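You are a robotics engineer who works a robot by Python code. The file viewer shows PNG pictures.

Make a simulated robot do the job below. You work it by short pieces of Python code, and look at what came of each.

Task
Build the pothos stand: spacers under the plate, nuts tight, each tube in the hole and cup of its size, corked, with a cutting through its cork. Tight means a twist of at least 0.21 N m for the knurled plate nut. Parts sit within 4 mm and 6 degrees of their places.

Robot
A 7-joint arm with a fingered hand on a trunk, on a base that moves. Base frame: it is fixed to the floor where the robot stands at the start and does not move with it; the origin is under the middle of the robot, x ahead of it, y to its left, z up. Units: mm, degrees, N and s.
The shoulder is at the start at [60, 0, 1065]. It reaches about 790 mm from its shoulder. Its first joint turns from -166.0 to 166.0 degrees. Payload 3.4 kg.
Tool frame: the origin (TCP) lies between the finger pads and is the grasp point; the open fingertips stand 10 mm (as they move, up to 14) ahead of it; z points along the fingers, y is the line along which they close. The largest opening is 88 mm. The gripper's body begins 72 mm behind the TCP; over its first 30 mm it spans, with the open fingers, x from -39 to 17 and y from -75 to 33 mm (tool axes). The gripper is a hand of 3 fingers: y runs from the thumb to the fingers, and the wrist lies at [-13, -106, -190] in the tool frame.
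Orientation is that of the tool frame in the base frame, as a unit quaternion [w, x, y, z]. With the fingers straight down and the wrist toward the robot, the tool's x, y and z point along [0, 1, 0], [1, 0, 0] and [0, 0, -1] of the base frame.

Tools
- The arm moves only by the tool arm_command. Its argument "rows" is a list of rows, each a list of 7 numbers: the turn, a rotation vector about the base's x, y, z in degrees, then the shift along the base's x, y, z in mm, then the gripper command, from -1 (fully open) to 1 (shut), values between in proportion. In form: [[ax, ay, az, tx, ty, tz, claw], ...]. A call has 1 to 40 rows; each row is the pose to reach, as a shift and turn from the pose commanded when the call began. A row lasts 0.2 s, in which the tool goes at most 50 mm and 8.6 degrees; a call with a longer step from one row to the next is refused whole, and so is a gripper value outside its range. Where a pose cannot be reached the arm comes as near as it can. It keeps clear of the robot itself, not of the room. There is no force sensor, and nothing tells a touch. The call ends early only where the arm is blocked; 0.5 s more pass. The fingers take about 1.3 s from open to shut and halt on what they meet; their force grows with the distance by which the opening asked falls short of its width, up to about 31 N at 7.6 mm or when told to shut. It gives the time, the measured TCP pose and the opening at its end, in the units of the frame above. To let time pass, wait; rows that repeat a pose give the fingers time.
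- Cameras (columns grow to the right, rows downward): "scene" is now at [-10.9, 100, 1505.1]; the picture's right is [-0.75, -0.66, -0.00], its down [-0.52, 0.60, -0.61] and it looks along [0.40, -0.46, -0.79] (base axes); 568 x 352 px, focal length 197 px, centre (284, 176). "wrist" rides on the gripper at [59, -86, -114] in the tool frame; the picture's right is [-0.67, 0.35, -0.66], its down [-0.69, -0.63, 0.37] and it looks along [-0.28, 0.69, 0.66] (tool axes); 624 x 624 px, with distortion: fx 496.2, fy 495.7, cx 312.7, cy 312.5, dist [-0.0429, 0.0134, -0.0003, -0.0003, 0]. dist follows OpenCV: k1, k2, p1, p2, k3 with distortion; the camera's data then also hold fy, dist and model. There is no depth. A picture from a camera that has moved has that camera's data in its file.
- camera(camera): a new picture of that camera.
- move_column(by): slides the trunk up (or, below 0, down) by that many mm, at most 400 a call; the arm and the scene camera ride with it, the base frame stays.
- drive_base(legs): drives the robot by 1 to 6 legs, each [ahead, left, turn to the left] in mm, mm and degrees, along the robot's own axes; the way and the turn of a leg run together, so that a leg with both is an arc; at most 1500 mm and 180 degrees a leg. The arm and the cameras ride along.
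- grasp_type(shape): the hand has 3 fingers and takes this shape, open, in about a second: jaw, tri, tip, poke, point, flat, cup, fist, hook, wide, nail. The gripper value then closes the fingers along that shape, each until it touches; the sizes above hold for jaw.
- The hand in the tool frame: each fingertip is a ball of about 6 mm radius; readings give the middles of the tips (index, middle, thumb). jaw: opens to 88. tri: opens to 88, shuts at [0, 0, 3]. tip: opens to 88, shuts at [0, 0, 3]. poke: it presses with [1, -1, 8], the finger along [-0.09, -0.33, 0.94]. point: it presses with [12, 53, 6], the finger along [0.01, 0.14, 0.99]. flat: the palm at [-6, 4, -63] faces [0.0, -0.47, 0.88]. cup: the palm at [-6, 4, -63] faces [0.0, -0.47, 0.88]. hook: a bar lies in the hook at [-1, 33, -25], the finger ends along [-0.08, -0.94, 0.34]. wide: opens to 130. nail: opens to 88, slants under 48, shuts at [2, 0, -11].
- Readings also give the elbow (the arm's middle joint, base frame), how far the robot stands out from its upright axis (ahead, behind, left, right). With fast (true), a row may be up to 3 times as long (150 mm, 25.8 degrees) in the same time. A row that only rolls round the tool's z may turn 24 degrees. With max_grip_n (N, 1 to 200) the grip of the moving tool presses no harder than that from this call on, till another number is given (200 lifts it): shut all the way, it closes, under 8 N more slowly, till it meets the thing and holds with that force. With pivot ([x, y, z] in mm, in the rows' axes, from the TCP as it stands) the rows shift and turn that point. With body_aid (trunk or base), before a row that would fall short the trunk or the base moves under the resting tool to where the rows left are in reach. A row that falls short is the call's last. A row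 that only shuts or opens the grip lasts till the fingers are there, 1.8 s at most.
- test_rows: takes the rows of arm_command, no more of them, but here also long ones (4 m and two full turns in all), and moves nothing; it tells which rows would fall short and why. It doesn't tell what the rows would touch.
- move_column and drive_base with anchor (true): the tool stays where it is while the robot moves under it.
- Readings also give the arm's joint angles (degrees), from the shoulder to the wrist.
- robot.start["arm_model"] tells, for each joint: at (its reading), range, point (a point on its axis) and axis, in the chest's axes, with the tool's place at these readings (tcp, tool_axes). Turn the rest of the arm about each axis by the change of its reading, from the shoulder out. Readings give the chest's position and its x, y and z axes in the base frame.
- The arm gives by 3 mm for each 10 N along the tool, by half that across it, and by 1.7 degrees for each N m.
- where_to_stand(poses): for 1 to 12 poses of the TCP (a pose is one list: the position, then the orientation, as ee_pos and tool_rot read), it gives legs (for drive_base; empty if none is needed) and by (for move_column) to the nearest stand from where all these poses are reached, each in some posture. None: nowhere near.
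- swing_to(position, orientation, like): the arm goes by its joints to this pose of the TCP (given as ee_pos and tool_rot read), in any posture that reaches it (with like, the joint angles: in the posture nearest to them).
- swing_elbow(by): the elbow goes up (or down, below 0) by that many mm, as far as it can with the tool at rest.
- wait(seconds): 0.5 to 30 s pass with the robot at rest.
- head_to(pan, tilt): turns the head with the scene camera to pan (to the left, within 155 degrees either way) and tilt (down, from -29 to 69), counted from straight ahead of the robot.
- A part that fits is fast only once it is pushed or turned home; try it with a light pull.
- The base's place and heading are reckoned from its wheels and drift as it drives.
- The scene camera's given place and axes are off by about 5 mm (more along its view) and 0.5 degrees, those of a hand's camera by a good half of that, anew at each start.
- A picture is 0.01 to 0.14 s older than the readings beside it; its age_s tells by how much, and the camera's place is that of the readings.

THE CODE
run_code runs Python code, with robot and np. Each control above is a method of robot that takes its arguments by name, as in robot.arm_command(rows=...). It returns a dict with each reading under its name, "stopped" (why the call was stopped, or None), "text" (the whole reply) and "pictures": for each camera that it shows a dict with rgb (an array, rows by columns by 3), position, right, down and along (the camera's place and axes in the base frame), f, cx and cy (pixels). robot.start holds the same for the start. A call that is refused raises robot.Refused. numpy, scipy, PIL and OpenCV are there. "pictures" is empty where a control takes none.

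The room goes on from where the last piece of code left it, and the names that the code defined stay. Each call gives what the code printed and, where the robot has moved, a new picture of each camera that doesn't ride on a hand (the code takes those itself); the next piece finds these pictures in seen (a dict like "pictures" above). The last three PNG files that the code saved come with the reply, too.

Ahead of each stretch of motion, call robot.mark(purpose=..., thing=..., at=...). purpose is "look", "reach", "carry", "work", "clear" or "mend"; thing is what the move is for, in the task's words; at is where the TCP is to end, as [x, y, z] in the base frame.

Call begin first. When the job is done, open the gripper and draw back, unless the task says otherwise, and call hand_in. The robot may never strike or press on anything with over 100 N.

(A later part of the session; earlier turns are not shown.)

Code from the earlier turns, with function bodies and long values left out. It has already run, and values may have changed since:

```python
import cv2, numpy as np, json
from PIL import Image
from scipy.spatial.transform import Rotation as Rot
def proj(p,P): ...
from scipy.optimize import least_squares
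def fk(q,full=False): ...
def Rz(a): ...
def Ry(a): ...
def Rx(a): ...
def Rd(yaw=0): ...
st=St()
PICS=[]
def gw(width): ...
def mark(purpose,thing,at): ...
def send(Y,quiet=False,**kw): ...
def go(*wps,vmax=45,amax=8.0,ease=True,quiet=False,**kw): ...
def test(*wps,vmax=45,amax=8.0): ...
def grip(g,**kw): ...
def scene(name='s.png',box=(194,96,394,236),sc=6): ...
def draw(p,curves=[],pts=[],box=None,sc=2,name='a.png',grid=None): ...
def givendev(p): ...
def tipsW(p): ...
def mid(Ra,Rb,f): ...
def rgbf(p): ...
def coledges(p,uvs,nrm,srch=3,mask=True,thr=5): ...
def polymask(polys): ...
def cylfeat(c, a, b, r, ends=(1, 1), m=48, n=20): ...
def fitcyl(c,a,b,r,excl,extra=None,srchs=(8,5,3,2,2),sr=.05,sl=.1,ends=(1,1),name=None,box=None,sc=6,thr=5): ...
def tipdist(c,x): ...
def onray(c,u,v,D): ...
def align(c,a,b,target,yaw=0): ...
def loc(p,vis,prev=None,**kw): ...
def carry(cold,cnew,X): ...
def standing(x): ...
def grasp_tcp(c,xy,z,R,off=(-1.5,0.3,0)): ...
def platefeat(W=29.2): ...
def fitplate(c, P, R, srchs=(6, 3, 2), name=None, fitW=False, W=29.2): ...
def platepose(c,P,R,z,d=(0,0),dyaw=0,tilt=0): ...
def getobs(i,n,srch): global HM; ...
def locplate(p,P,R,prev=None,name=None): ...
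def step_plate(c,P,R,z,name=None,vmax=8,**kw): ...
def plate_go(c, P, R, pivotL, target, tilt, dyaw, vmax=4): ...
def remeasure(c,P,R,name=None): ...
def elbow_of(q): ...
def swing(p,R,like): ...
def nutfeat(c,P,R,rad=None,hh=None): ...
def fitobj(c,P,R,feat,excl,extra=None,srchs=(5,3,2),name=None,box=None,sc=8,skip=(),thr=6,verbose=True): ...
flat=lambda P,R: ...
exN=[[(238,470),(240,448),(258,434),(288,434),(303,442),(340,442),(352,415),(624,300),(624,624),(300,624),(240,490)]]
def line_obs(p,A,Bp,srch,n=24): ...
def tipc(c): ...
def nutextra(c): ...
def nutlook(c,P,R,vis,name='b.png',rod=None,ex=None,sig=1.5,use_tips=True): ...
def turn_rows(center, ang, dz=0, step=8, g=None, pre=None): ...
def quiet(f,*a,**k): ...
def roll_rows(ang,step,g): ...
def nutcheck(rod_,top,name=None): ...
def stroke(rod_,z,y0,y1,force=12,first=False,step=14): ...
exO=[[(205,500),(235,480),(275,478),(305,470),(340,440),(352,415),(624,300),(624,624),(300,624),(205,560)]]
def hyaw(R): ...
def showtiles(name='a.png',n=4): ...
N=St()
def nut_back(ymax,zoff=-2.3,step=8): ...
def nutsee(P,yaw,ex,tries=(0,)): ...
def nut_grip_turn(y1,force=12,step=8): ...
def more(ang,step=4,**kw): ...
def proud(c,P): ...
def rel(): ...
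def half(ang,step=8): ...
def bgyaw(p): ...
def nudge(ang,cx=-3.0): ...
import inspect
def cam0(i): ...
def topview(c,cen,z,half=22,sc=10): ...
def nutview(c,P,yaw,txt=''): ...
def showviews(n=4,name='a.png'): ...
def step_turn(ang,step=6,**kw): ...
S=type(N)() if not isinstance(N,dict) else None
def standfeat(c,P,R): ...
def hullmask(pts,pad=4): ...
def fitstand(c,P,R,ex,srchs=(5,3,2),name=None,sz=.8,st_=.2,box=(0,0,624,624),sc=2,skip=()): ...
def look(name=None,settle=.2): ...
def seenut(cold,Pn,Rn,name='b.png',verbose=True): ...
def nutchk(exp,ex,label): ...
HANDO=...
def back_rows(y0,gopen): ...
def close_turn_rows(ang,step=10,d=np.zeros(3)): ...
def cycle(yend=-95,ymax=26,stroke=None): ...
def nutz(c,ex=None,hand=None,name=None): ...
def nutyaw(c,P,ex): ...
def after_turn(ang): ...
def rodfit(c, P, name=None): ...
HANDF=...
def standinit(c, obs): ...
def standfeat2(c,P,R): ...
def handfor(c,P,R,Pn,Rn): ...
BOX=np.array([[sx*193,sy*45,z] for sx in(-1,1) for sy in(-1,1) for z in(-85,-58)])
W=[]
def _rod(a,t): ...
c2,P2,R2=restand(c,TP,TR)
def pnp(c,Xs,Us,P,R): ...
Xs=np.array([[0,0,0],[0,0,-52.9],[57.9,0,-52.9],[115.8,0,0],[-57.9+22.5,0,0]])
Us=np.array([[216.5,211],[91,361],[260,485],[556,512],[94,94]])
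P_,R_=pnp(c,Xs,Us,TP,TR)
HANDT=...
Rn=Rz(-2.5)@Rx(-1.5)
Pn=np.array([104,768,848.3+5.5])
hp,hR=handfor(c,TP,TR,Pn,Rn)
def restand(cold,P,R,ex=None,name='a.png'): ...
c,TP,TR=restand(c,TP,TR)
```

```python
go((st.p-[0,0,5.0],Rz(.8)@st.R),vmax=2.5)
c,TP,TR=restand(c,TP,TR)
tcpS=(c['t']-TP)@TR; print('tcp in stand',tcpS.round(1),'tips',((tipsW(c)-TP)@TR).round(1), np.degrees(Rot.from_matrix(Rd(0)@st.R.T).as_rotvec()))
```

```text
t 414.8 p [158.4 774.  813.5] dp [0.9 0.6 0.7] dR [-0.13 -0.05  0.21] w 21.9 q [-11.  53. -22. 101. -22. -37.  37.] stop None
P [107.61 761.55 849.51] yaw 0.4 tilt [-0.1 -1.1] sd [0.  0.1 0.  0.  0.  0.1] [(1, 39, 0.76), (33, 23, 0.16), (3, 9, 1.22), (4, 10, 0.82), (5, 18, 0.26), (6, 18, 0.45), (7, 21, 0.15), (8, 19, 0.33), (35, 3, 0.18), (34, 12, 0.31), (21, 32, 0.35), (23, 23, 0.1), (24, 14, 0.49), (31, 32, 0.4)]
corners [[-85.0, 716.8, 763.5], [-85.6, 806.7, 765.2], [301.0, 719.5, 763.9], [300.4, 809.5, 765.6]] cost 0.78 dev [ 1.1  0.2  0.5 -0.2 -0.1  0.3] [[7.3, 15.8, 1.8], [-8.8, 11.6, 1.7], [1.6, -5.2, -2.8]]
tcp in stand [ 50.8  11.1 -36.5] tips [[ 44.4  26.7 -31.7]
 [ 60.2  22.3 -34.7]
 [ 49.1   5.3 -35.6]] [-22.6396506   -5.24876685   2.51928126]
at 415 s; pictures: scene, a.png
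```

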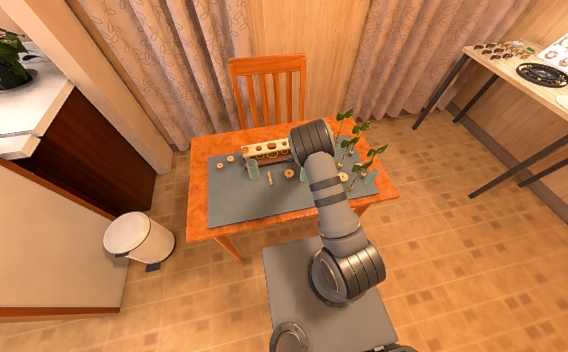

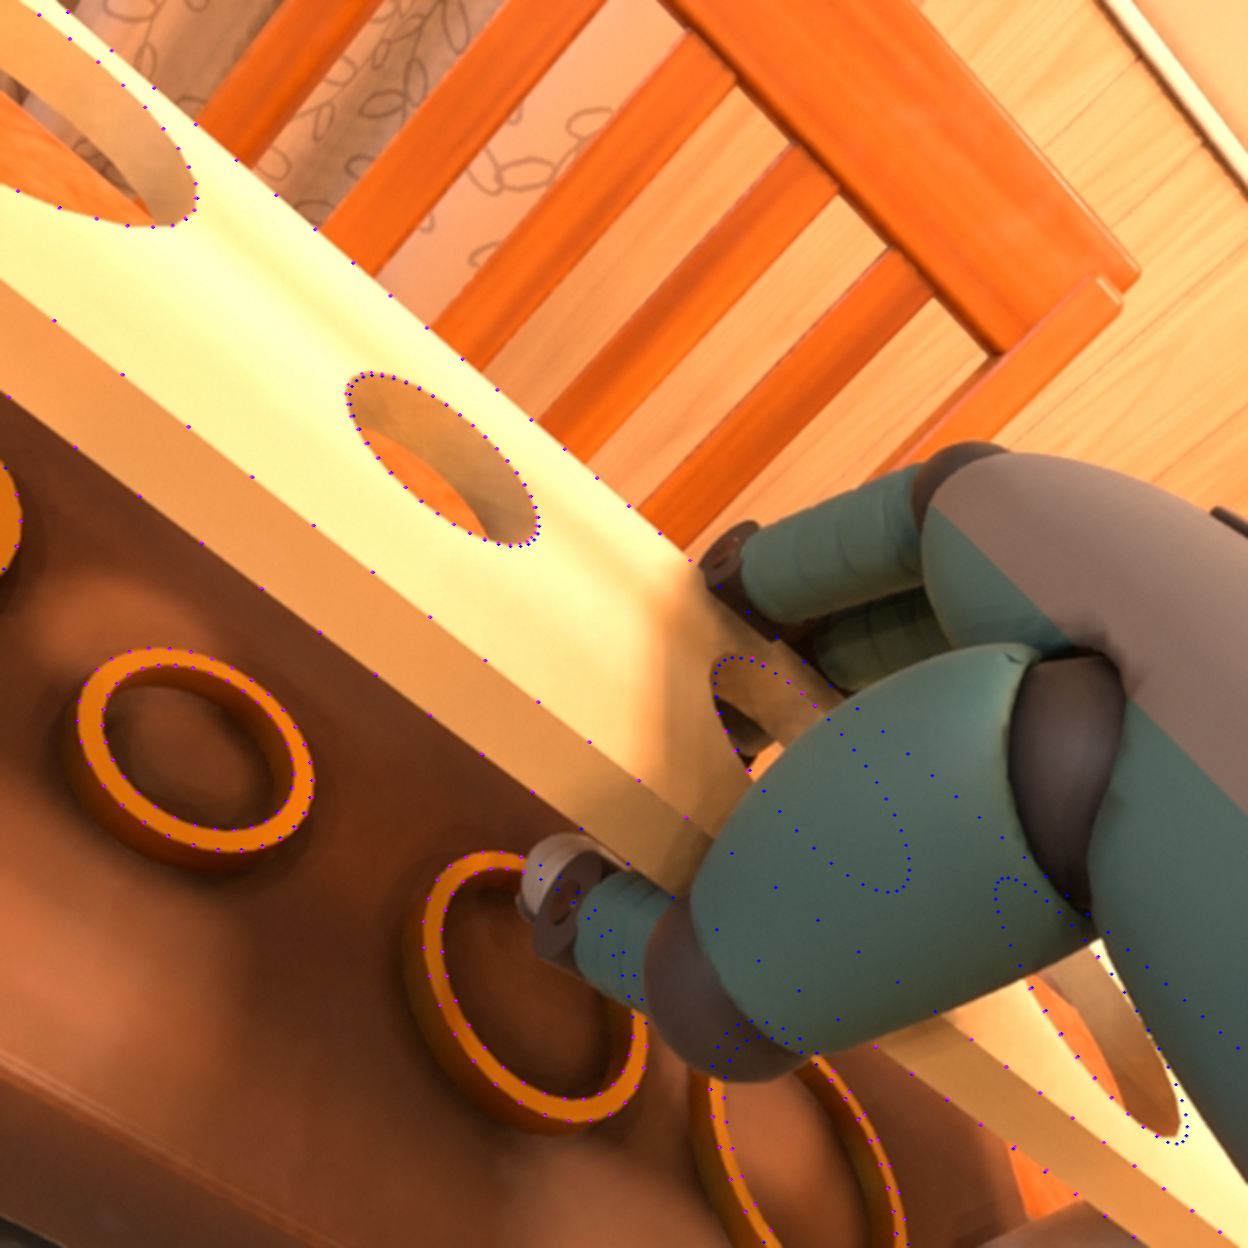

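```python
piv=TP+TR@[50.8,1,-4]-(c['t']-st.p); R0_=st.R.copy(); p0_=st.p.copy(); Ru=Rd(0.3)
r=grip(gw(34)); print(r['fingertips'])
rows=[]
for th,up,dy,w_ in [(2,2,0,44),(6,4,0,57),(11,6,.5,70),(16,8,1,83),(20,11,1.5,88),(23.4,16,2,88),(23.4,26,2,88),(23.4,42,2,88),(23.4,60,2,88),(23.4,70,2,88)]:
    Rn=mid(R0_,Ru,min(1,th/23.4)); Rf=Rn@R0_.T; pn=piv+Rf@(p0_-piv)+[0,dy,up]
    rows.append([*np.degrees(Rot.from_matrix(Rf).as_rotvec()),*(pn-p0_),gw(w_)])
send(np.array(rows))
c=look('w.png'); scene('s.png',box=(210,115,380,205),sc=8)
S.P,S.R=fitstand(c,np.array([107.5,763,848.3]),Rz(.4),[HANDF],srchs=(8,5,3,2),name='a.png')
```

```text
t 417.7 p [157.8 773.7 813. ] dp [0.2 0.3 0.2] dR [ 0.13 -0.04  0.  ] w 35.7 q [-12.  54. -22. 102. -22. -37.  37.] stop None
[[4.2, 23.0, 2.7], [-8.8, 23.2, 2.7], [0.4, -24.4, 2.2]]
t 420.2 p [162.7 761.2 881.3] dp [ 2.2 -1.  -0. ] dR [ 0.03 -0.16  0.01] w 83.0 q [ 38.  48.  44.  91. -65.  23.  38.] stop None
P [107.8  764.21 848.72] yaw -0.6 tilt [ 0.1 -0.2] sd [0.  0.1 0.1 0.1 0.1 0. ] [(1, 39, 0.3), (3, 39, 0.3), (4, 13, 0.27), (5, 13, 0.26), (6, 32, 0.05), (7, 16, 0.13), (8, 15, 0.22), (9, 3, 0.38)]
at 420 s; pictures: scene, w.png, s.png, a.png
```

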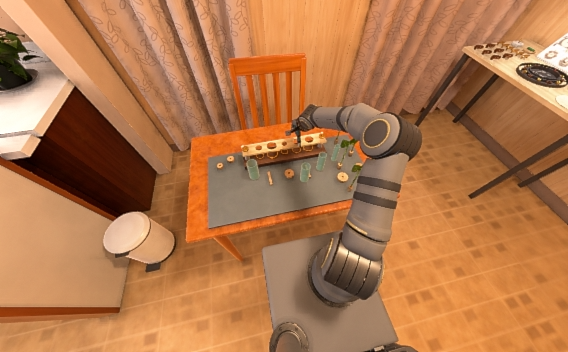

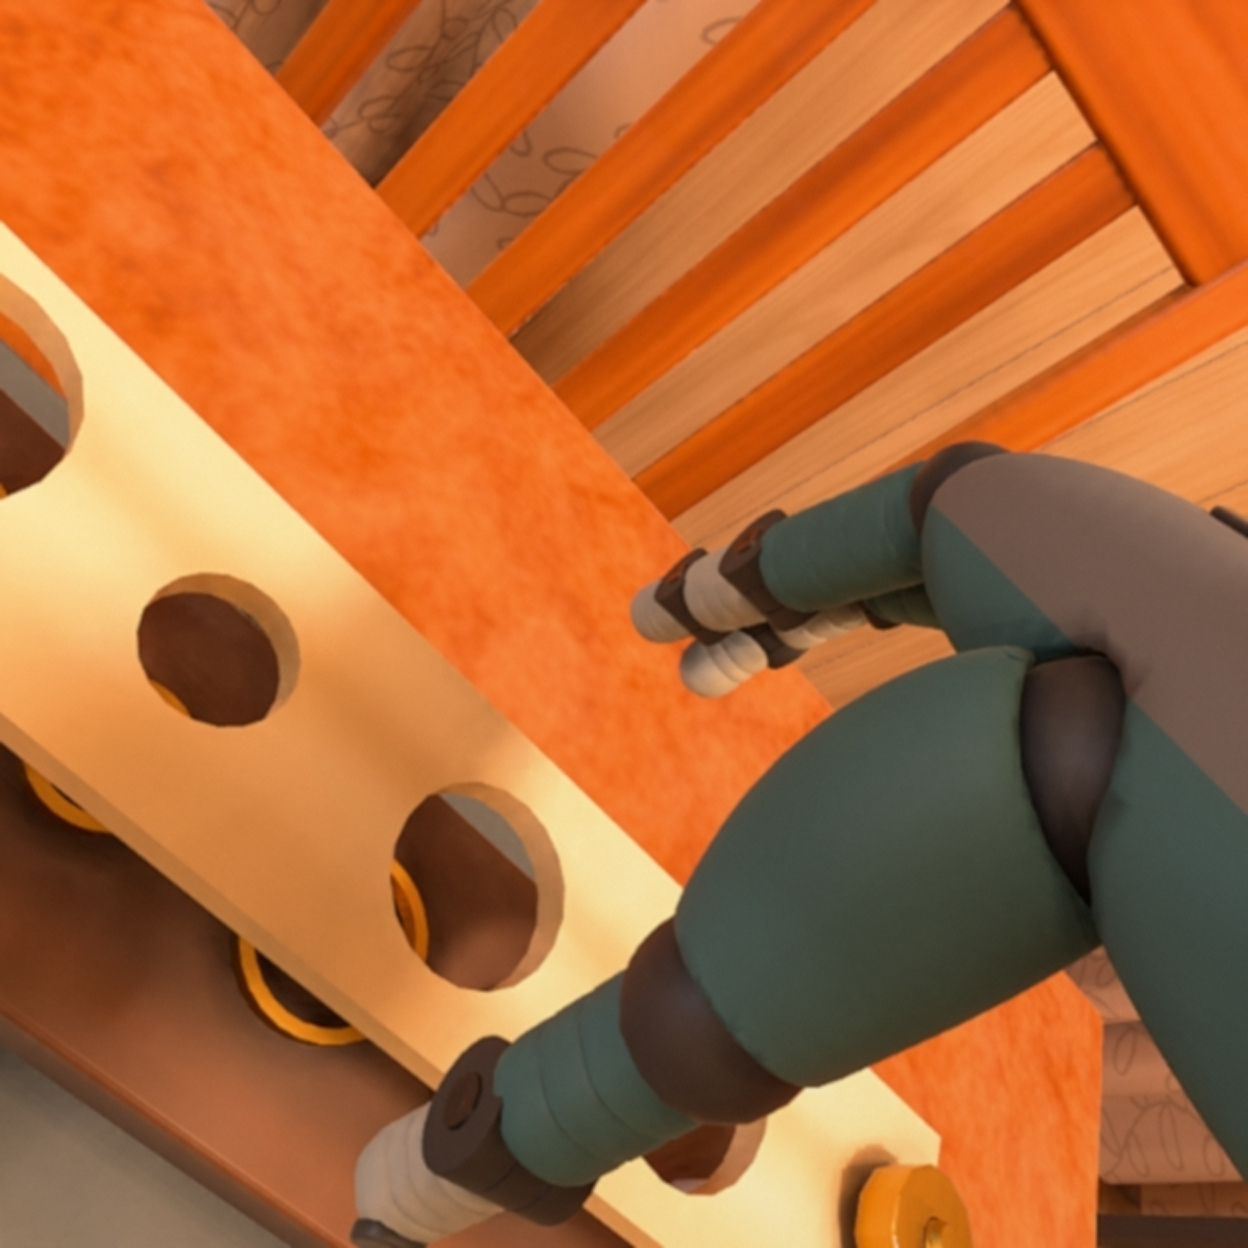

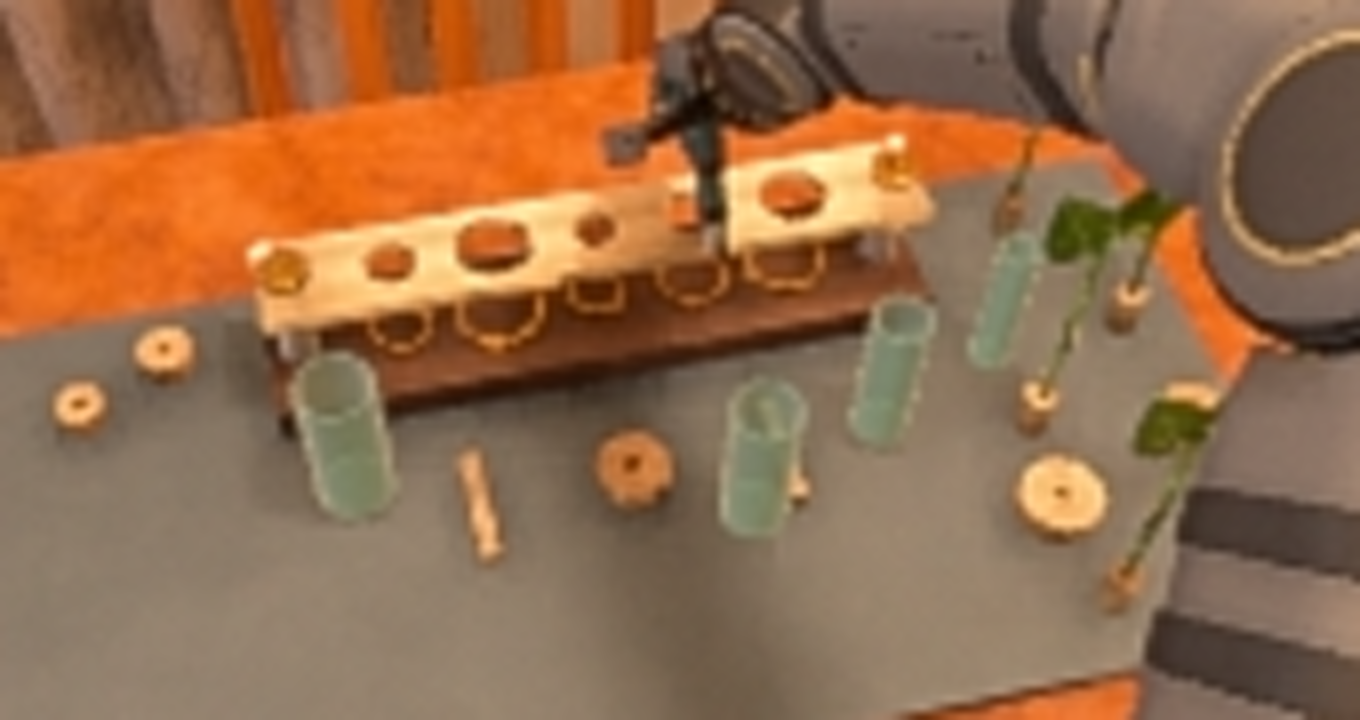

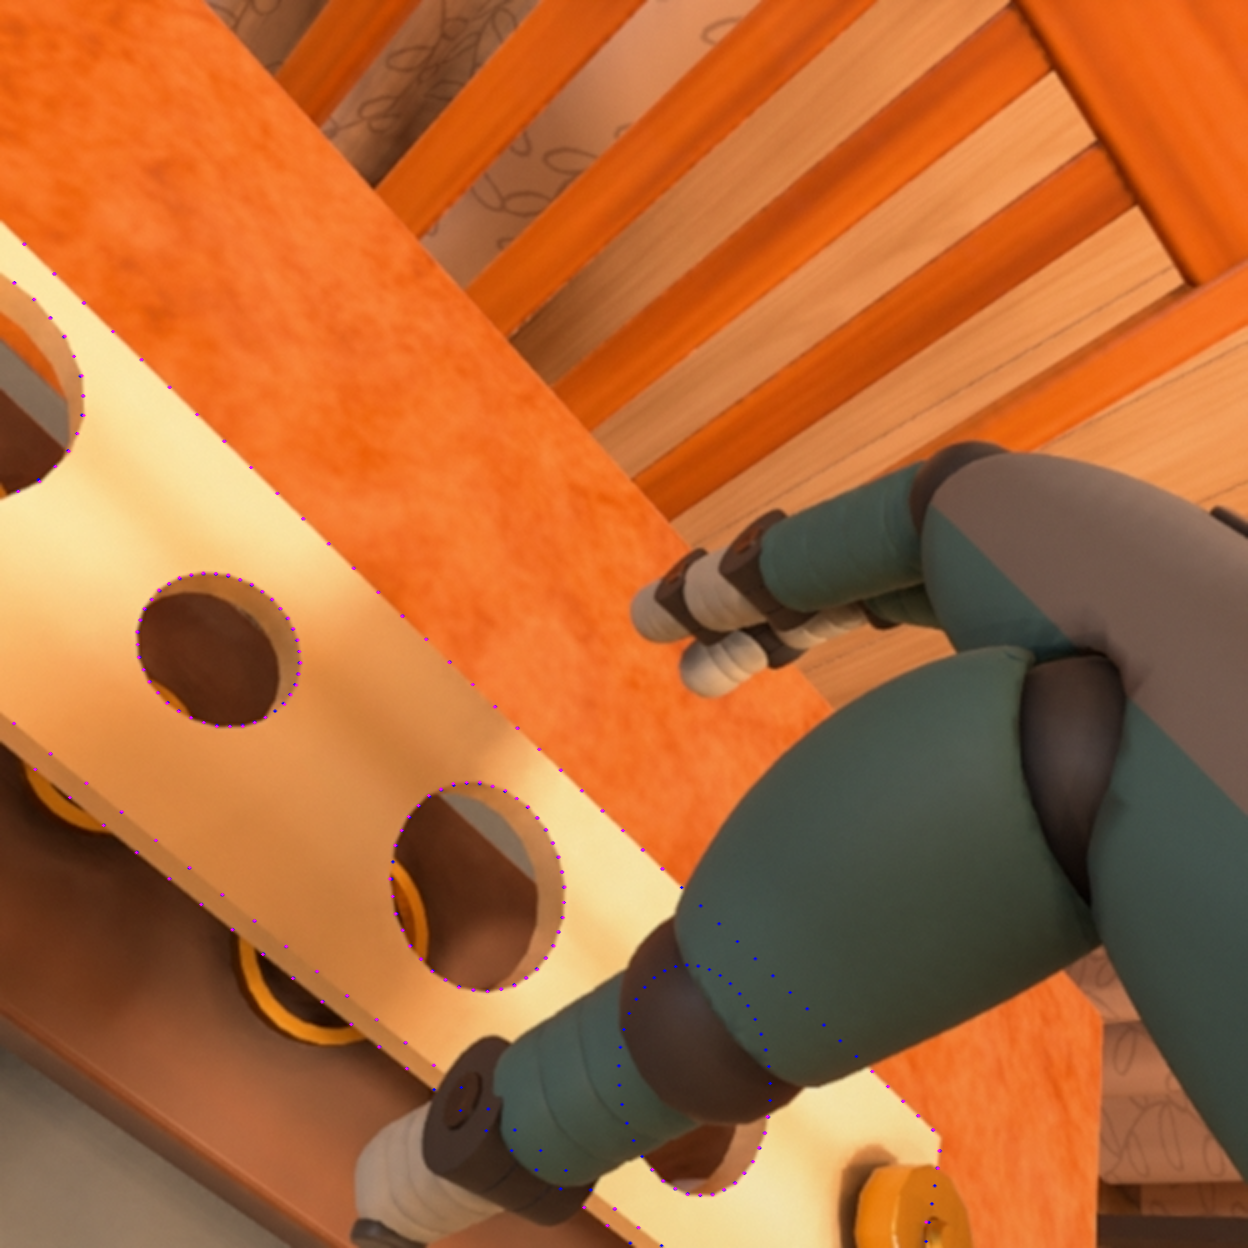

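```python
RODR=(S.P+S.R@[174.65,0,0])[:2]; print(RODR)
mark('reach','second plate nut',[*RODR,858])
go(((RODR[0]-40,RODR[1],886),Rd(4),gw(60)),((RODR[0],RODR[1],880),Rd(6),gw(50)),vmax=35)
N.top=861.0; N.P=np.r_[RODR,N.top]; VIEWS=[]
nutchk(0,exO,'hover'); print(nutyaw(N.c,N.Pm,exO)); nutz(N.c,exO,HANDO,name='b.png'); showviews()
```

```text
[282.44125839 762.48673911]
t 422.3 p [283.8 762.5 879.7] dp [ 1.3  0.  -0.3] dR [-0.16 -0.04 -0.25] w 44.9 q [ 57.  64.  59.  78. -56.  32.   0.] stop None
hover pic 124 yaw 6 slip -11.1 P [283.2 761.6 861. ] inh [ 0.2 -1.  19.2] dev [-0.9  0.2 -1.1] dyaw -0.23 w 44.9 [[5, 28, 3], [-9, 29, 4], [0, -28, 3]] t 422.3
(20.0, np.float64(0.21), np.float64(0.44))
    rod [282.1 761.7 849.2] yaw -0.54 nut top over plate 12.35 model 12.70 turned 1505
at 422 s; pictures: scene, b.png, a.png
```

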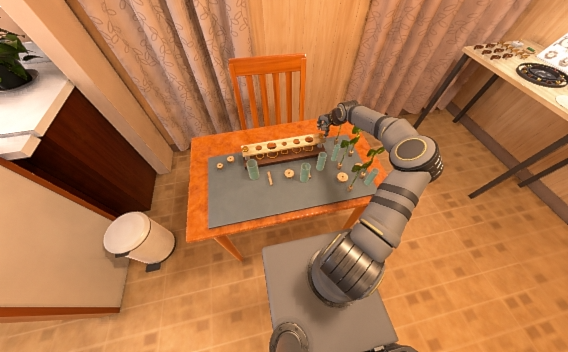

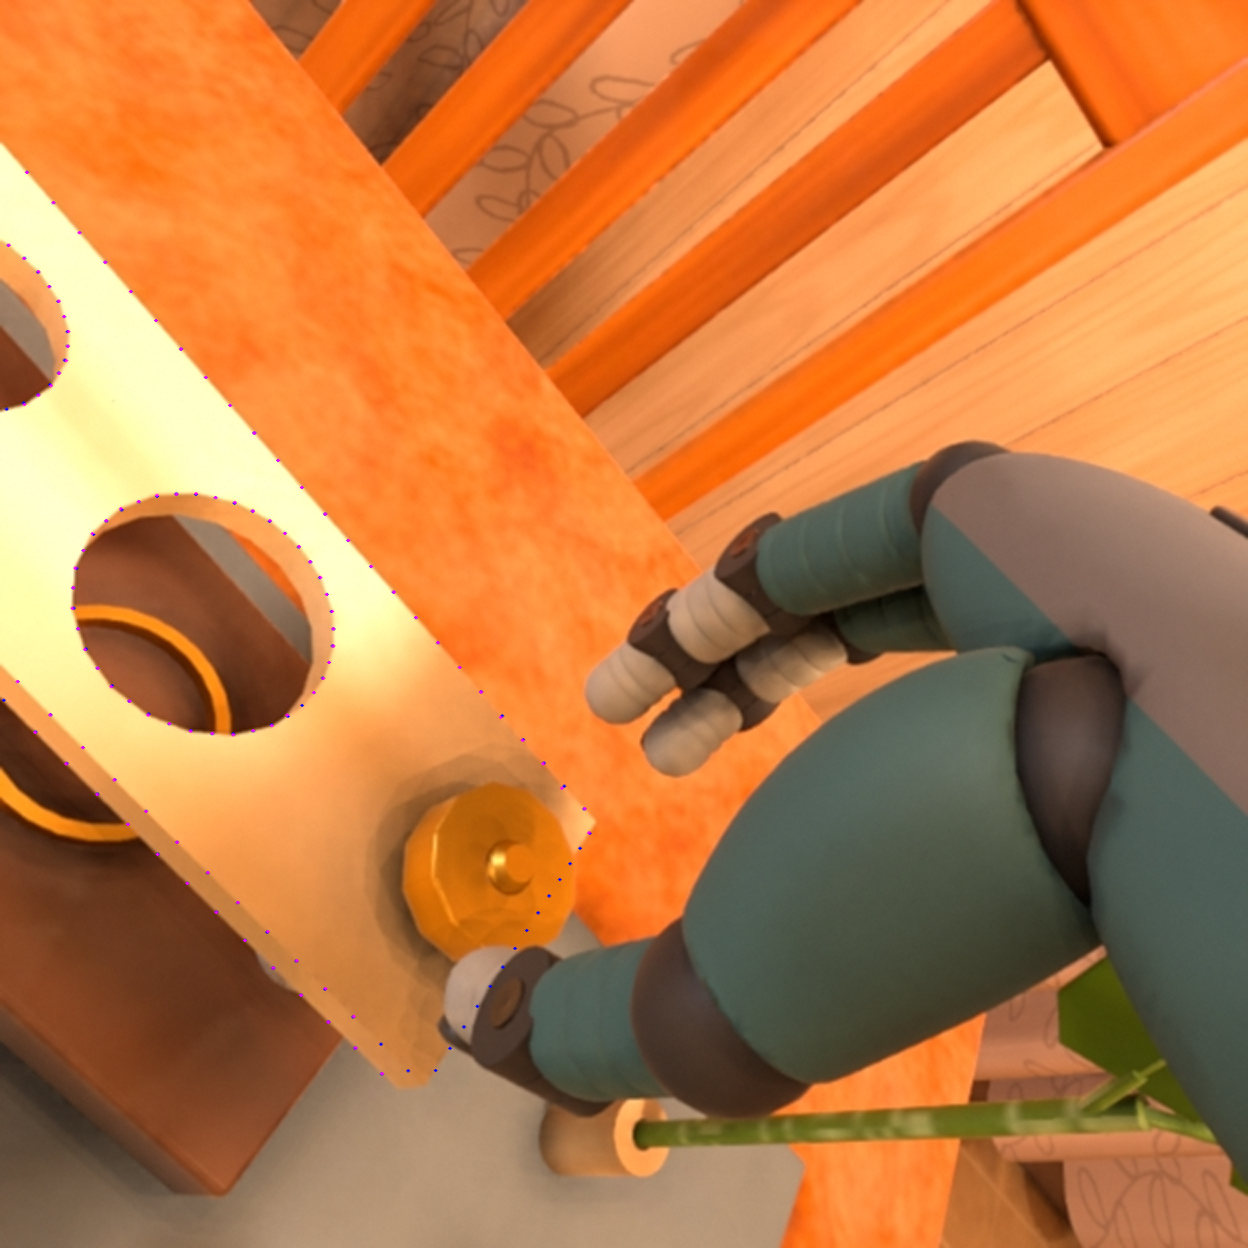

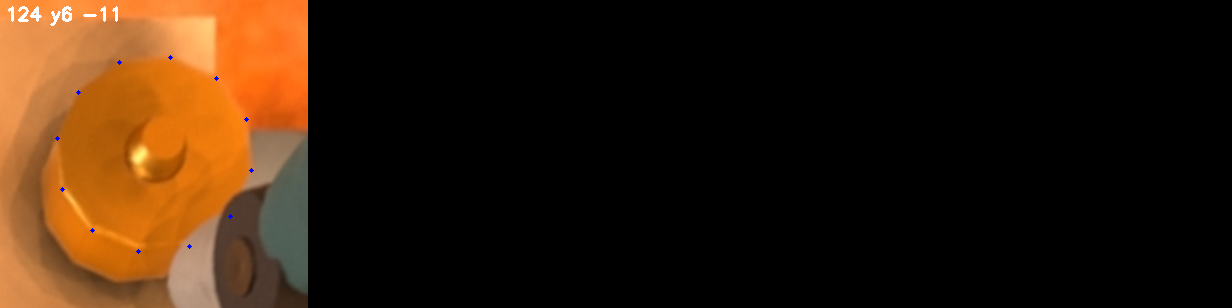

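```python
Rg=Rd(6); N.yaw=20.5; N.top=861.3
tg=grasp_tcp(N.c,(282.6,761.7),861.5-2.9,Rg,off=(-1.0,-0.3,0)); print(tg)
go((tg,Rg,gw(42)),vmax=12)
N.P=np.r_[282.6,761.7,N.top]
d,inh,tp=nutchk(0,exO,'open'); rodp,hh=nutz(N.c,exO,HANDO)
print('in hand by the plate fit',(N.c['Rt'].T@(rodp+[0,0,hh]-N.c['t'])).round(1)); showviews()
```

```text
[280.69182725 761.74955939 858.29065313]
t 423.6 p [280.4 763.7 858.7] dp [-0.3  2.   0.4] dR [-0.16 -0.04 -0.25] w 40.4 q [ 56.  65.  56.  78. -57.  29.   2.] stop None
open pic 125 yaw 6 slip 0.8 P [283.  761.9 861.3] inh [-2.1 -1.7 -2.5] dev [-0.6  1.9 -0.6] dyaw -0.20 w 40.4 [[6, 27, 3], [-9, 28, 4], [0, -26, 2]] t 423.6
    rod [282.2 762.2 848.8] yaw -0.50 nut top over plate 12.39 model 13.00 turned 1505
in hand by the plate fit [-1.4 -1.2 -2.5]
at 424 s; pictures: scene, a.png
```

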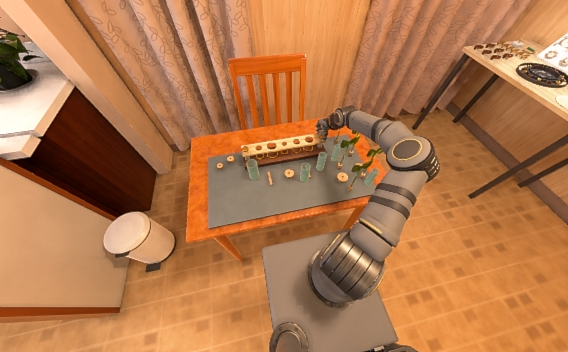

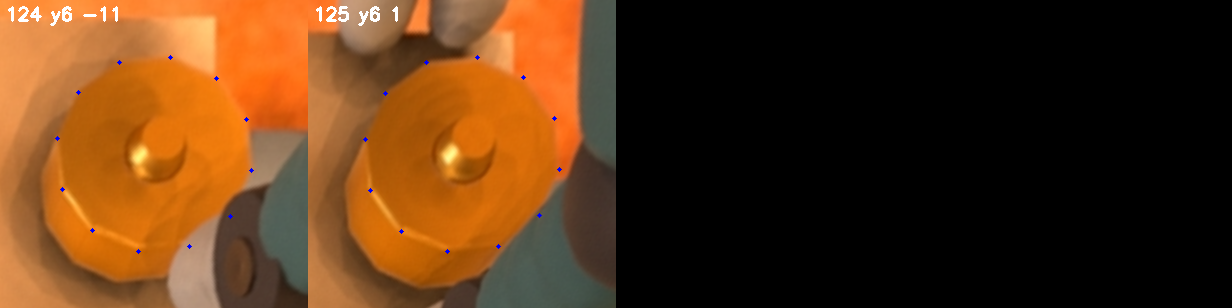

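```python
mark('work','second plate nut',st.p)
d=st.R@np.array([-0.9,-0.6,0]); GT=gw(16)
r=send(np.array([[0,0,0,*d,gw(28)],[0,0,0,*d,GT]]),max_grip_n=27); print(r['fingertips'])
d,inh,tp=nutchk(0,exN,'grip')
if -2.6<inh[0]<0.5:
    N.cen=st.p+st.R@np.array([-1.2,1.5,0])
    d,inh,tp=step_turn(-15,step=6)
showviews()
```

```text
t 425.0 p [281.1 761.7 857.6] dp [-0.6  0.5 -0.7] dR [-0.16 -0.04 -0.25] w 18.6 q [ 56.  65.  56.  78. -57.  29.   2.] stop None
[[6.3, 13.8, 1.9], [-8.9, 14.6, 2.2], [1.8, -14.4, 1.3]]
grip pic 126 yaw 6 slip 3.3 P [283.7 762.1 861.3] inh [-2.5  0.1 -3.1] dev [ 0.4  0.9 -0.3] dyaw -0.21 w 18.6 [[6, 14, 2], [-9, 15, 2], [2, -14, 1]] t 425.0
pic 127 hand -15 nut -10.5 P [283.1 761.9 861.3] inh [-2.8  0.1 -2.8] dev tool [ 1.6  0.7 -0.2] dyaw -0.07 -0.01 cost 1.19 [[5.2, 14.2, 2.5], [-10.0, 14.0, 2.7], [0.3, -14.5, 2.1]]
at 426 s; pictures: scene, a.png
```

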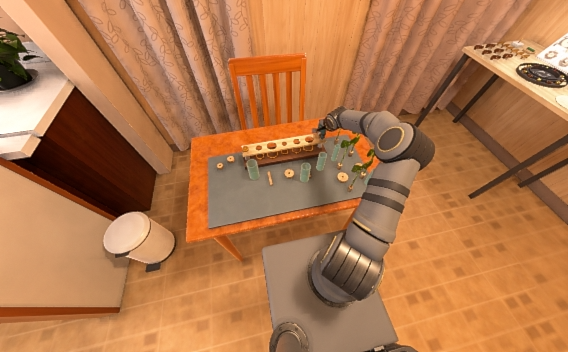

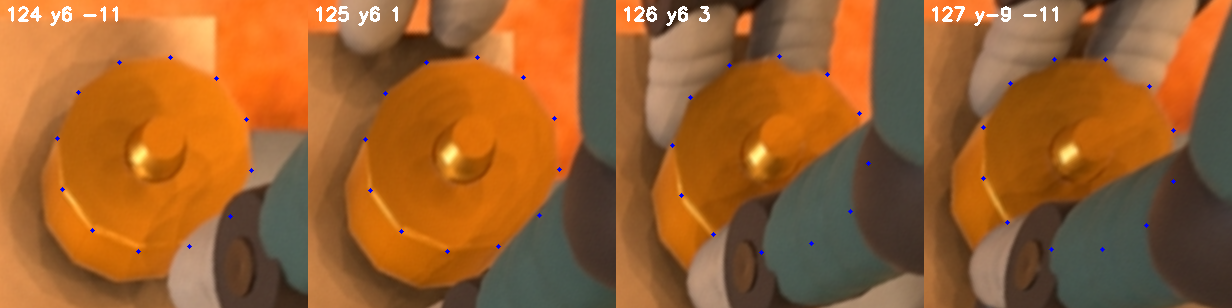

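```python
N.cen=st.p+st.R@np.array([-1.2,0.0,0])
for k in range(3):
    d,inh,tp=step_turn(-15,step=6)
    if not(-3.6<inh[0]<0.8) or tp[:2,1].min()<11.5 or givendev(PICS[-1])[5]>.6 or d>-6: break
showviews()
```

```text
pic 128 hand -15 nut -14.8 P [283.8 762.2 861.3] inh [-2.9  0.5 -2.6] dev tool [ 0.8  1.3 -1. ] dyaw -0.01 0.12 cost 0.98 [[5.0, 14.8, 3.2], [-8.5, 15.3, 2.9], [1.6, -13.8, 2.5]]
pic 129 hand -15 nut -9.8 P [284.1 761.5 861.2] inh [-2.9  0.4 -2.6] dev tool [ 0.9  1.  -0.9] dyaw 0.11 0.07 cost 0.98 [[5.9, 14.3, 3.3], [-8.5, 15.3, 2.9], [-0.5, -13.2, 2.4]]
pic 130 hand -15 nut -11.3 P [283.6 760.2 861.2] inh [-3.9 -0.1 -2.6] dev tool [ 1.5  0.2 -0.7] dyaw 0.37 0.36 cost 1.08 [[4.3, 14.3, 2.6], [-8.5, 15.3, 2.9], [0.1, -15.0, 1.5]]
at 431 s; pictures: scene, a.png
```

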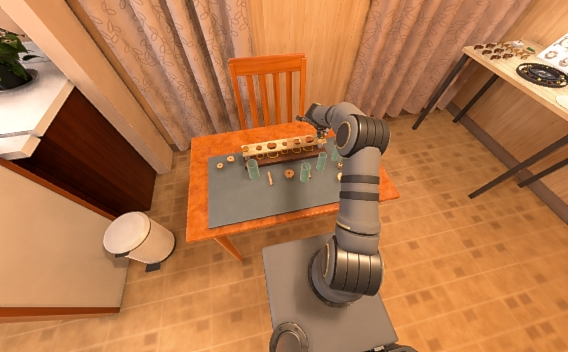

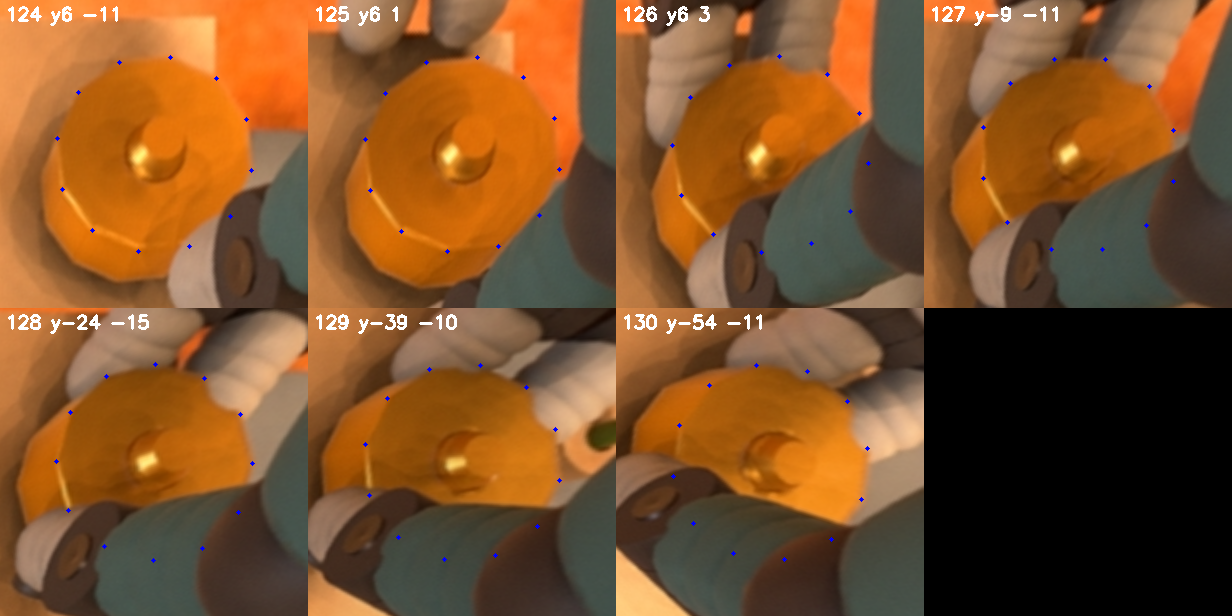

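```python
print(N.yaw%30,nutyaw(N.c,np.r_[283.6,760.2,861.2],exN))
grip(gw(42),quiet=True)
N.P=np.r_[283.3,760.6,N.top]; d,inh,tp=nutchk(0,exO,'open'); print(nutyaw(N.c,N.Pm,exO)); rodp,hh=nutz(N.c,exO,HANDO); showviews()
```

```text
8.053923392136749 (7.0, np.float64(0.18), np.float64(0.45))
open pic 131 yaw -54 slip -0.9 P [284.3 760.8 861.1] inh [-3.1  0.2 -2.2] dev [-0.   1.9 -1.7] dyaw 0.03 w 41.4 [[6, 27, 3], [-9, 26, 3], [-2, -29, 3]] t 432.0
(7.0, np.float64(0.19), np.float64(0.46))
    rod [283.  761.3 849.8] yaw -0.85 nut top over plate 13.19 model 12.84 turned 1505
at 432 s; pictures: scene, a.png
```

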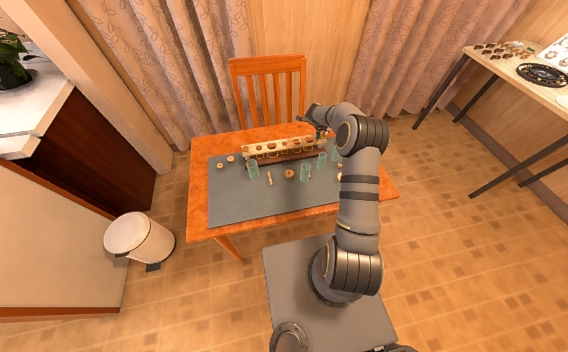

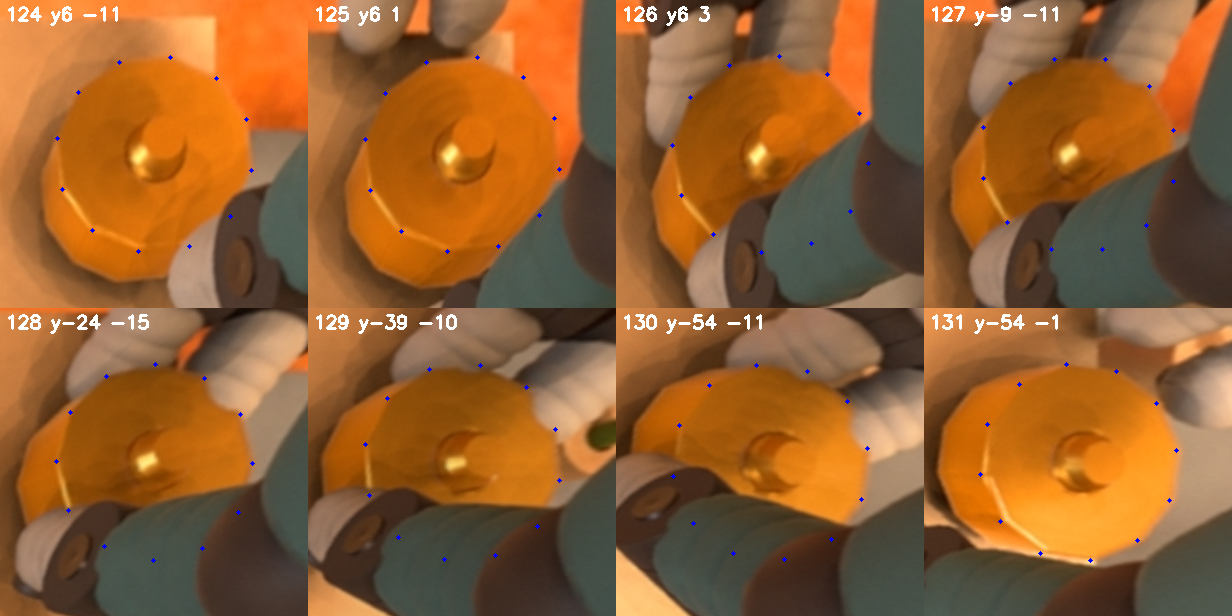

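```python
y0=-4.; N.yaw=7.; RODR=np.array([283.7,760.9]); N.o2=(-Rd(y0)@np.array([0.0,-0.1,0]))[:2]; N.top=861.1; N.P=np.r_[RODR,N.top]
send(back_rows(y0,gw(42))); VIEWS=[]
d,inh,tp=nutchk(0,exO,'open'); rodp,hh=nutz(N.c,exO,HANDO); ih2=N.c['Rt'].T@(rodp+[0,0,hh]-N.c['t']); print('in hand by the plate fit',ih2.round(1))
e=(inh+ih2)/2-[-0.3,-0.3,0]; e[2]=0; print(e)
if np.linalg.norm(e)<2.5:
    d=st.R@e*.7
    r=send(np.array([[0,0,0,*d,gw(28)],[0,0,0,*d,GT]]),max_grip_n=28); print(r['fingertips'])
    d,inh,tp=nutchk(0,exN,'grip')
    if -2.6<inh[0]<1.0:
        N.cen=st.p+st.R@np.array([-0.6,0.5,0])
        d,inh,tp=step_turn(-15,step=6)
showviews()
```

```text
t 433.7 p [282.7 762.8 857.7] dp [-1.1  1.8 -0.5] dR [-0.09  0.07  0.18] w 41.5 q [ 51.  59.  48.  82. -60.  25.  19.] stop None
open pic 132 yaw -4 slip 0.9 P [283.7 761.1 861.1] inh [-0.6 -1.3 -3.1] dev [ 0.4  1.7 -0.9] dyaw 0.21 w 41.5 [[6, 27, 3], [-9, 27, 2], [0, -28, 3]] t 433.7
    rod [282.7 761.3 849.4] yaw -0.97 nut top over plate 12.56 model 12.80 turned 1505
in hand by the plate fit [ 0.3 -1.1 -3.6]
[ 0.16564511 -0.91224476  0.        ]
t 435.3 p [281.8 760.5 857.2] dp [-1.8  0.1 -1. ] dR [-0.19  0.13  0.08] w 21.4 q [ 51.  58.  48.  82. -60.  25.  20.] stop None
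[[5.5, 14.3, 2.7], [-9.4, 14.2, 1.7], [0.6, -13.4, 1.3]]
grip pic 133 yaw -4 slip -0.9 P [284.1 760.7 861.1] inh [-1.9 -0.  -3.3] dev [1.6 1.  0.1] dyaw 0.13 w 21.4 [[6, 14, 3], [-9, 14, 2], [1, -13, 1]] t 435.3
pic 134 hand -15 nut 0.7 P [284.  760.4 861.1] inh [-2.8 -0.1 -2.6] dev tool [ 3.6  0.5 -1.3] dyaw 0.41 0.51 cost 0.93 [[5.7, 14.3, 2.5], [-9.4, 14.3, 3.0], [-1.0, -14.6, 2.1]]
at 437 s; pictures: scene, a.png
```

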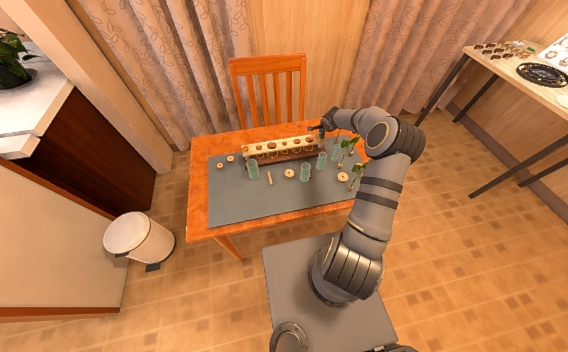

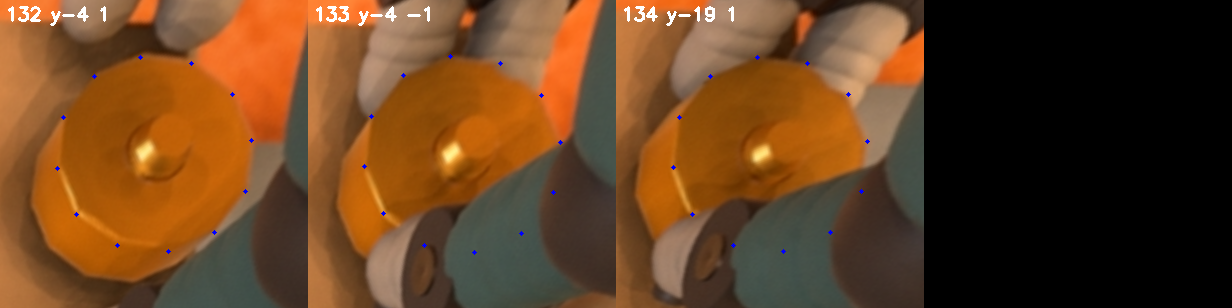

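```python
N.cen=st.p+st.R@np.array([-0.8,2.5,0])
d,inh,tp=step_turn(-12,step=6)
if inh[0]>-3.8 and tp[:2,1].min()>11.5 and givendev(PICS[-1])[5]<.8:
    N.cen=st.p+st.R@np.array([-1.0,1.0,0]); d,inh,tp=step_turn(-12,step=6)
showviews()
```

```text
pic 135 hand -12 nut -0.8 P [283.7 760.4 861.1] inh [-0.2 -0.3 -2.5] dev tool [-1.   0.9 -0.5] dyaw 0.03 0.16 cost 0.95 [[4.6, 15.4, 3.8], [-9.4, 14.3, 3.0], [-0.1, -16.2, 1.8]]
pic 136 hand -12 nut 0.1 P [283.9 760.6 861.1] inh [-1.8 -0.3 -2.2] dev tool [ 0.9  1.  -0.2] dyaw 0.30 0.18 cost 0.98 [[4.6, 15.0, 4.5], [-9.4, 14.3, 3.0], [2.1, -14.9, 2.4]]
at 439 s; pictures: scene, a.png
```

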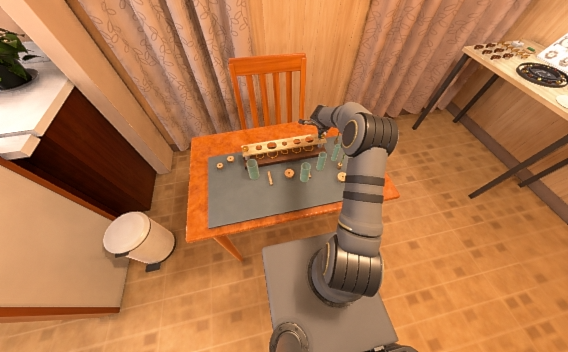

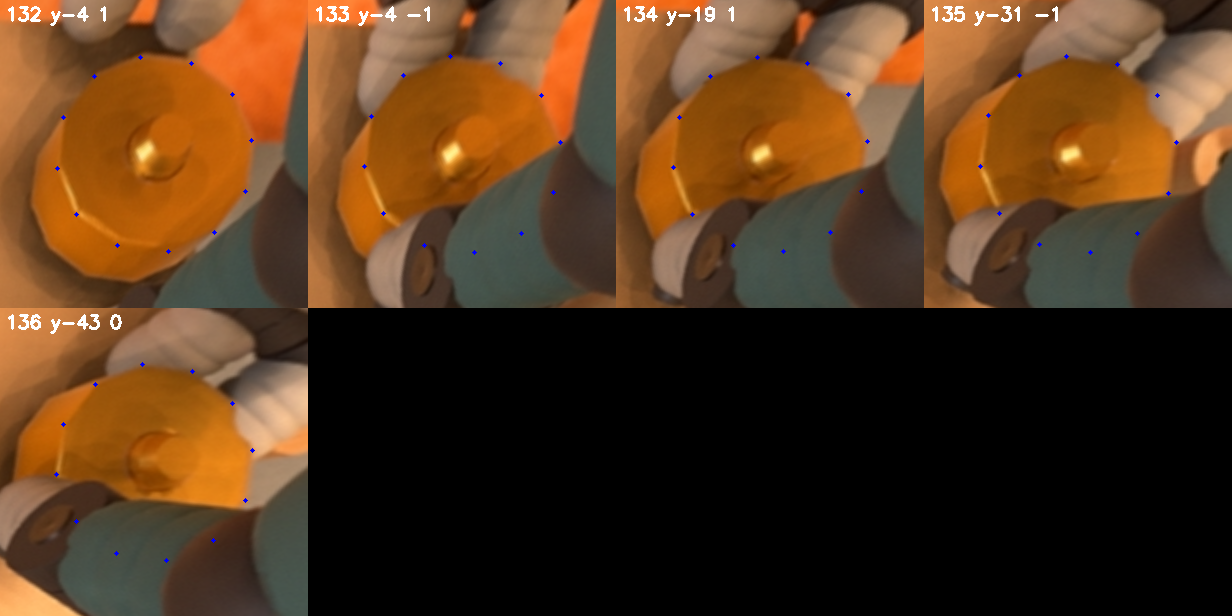

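```python
ims=[]
for i in [83,84,85,76,133,134,135,136]:
    im=draw(PICS[i],box=(220,335,360,505),sc=3,name=None).copy(); cv2.putText(im,str(i),(5,20),0,.7,(255,255,255),2)
    for k in range(0,420,60): cv2.line(im,(k,0),(k,510),(0,255,255),1) if k in (60,) else None
    cv2.line(im,(0,330),(420,330),(0,255,255),1); ims.append(im)
Image.fromarray(np.vstack([np.hstack(ims[:4]),np.hstack(ims[4:])])).save('a.png')
```

```text
at 439 s; pictures: a.png
```

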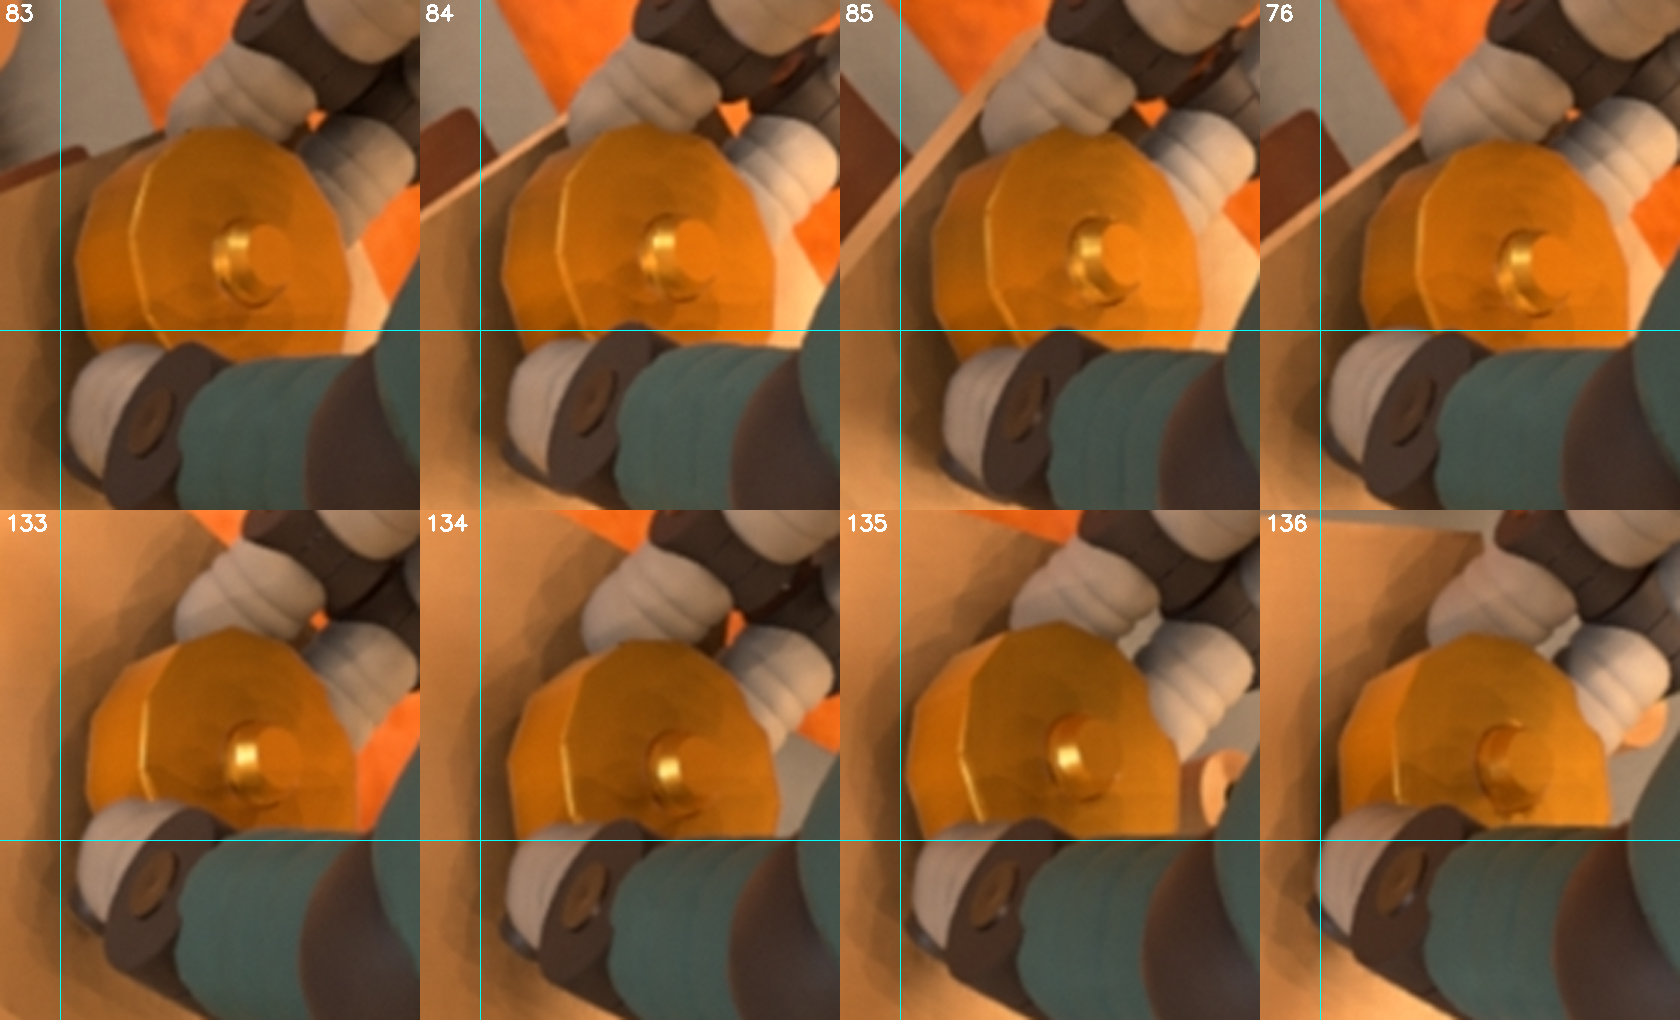

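```python
def step_turn(ang,step=6,g=None,**kw):
    y_=N.yaw
    send(turn_rows(N.cen,ang,dz=0,step=step,g=g),quiet=True,**kw)
    N.c,N.P,ny,inh=quiet(nutsee,N.P,N.yaw+ang*.3,exN,tries=(0,10,20)); d=(ny-y_-ang*.5+15)%30-15+ang*.5; N.yaw=ny
    tp=np.array(st.r['fingertips']); g=givendev(PICS[-1]); gt=st.R.T@g[:3]
    print('pic',N.c['i'],'hand',ang,'nut %.1f'%d,'yaw %.1f'%(ny%30),'P',N.P.round(1),'inh',inh.round(1),'dev tool',gt.round(1),'dyaw %.2f %.2f'%(g[5],hyaw(PICS[-1]['tR'])-hyaw(st.R)),'cost %.2f'%fitobj.cost,tp.tolist())
    VIEWS.append(nutview(N.c,N.P,N.yaw,'%.0f'%d)); return d,inh,tp
def handviews(idx,name='b.png'):
    ims=[]
    for i in idx:
        im=draw(PICS[i],box=(220,335,360,505),sc=3,name=None).copy(); cv2.putText(im,str(i),(5,20),0,.7,(255,255,255),2)
        cv2.line(im,(60,0),(60,510),(0,255,255),1); cv2.line(im,(0,330),(420,330),(0,255,255),1); ims.append(im)
    Image.fromarray(np.hstack(ims)).save(name)
N.cen=st.p+st.R@np.array([-1.0,0.5,0])
d,inh,tp=step_turn(-12,step=5,g=gw(11),max_grip_n=200); showviews(); handviews([85,136,N.c['i']])
```

```text
pic 137 hand -12 nut -0.9 yaw 6.2 P [284.6 760.3 861.1] inh [-3.6  0.2 -1.9] dev tool [ 2.5  1.  -1.8] dyaw 0.34 0.21 cost 0.98 [[6.4, 13.0, 2.1], [-9.4, 14.3, 3.0], [-0.3, -14.5, 2.0]]
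at 441 s; pictures: scene, a.png, b.png
```

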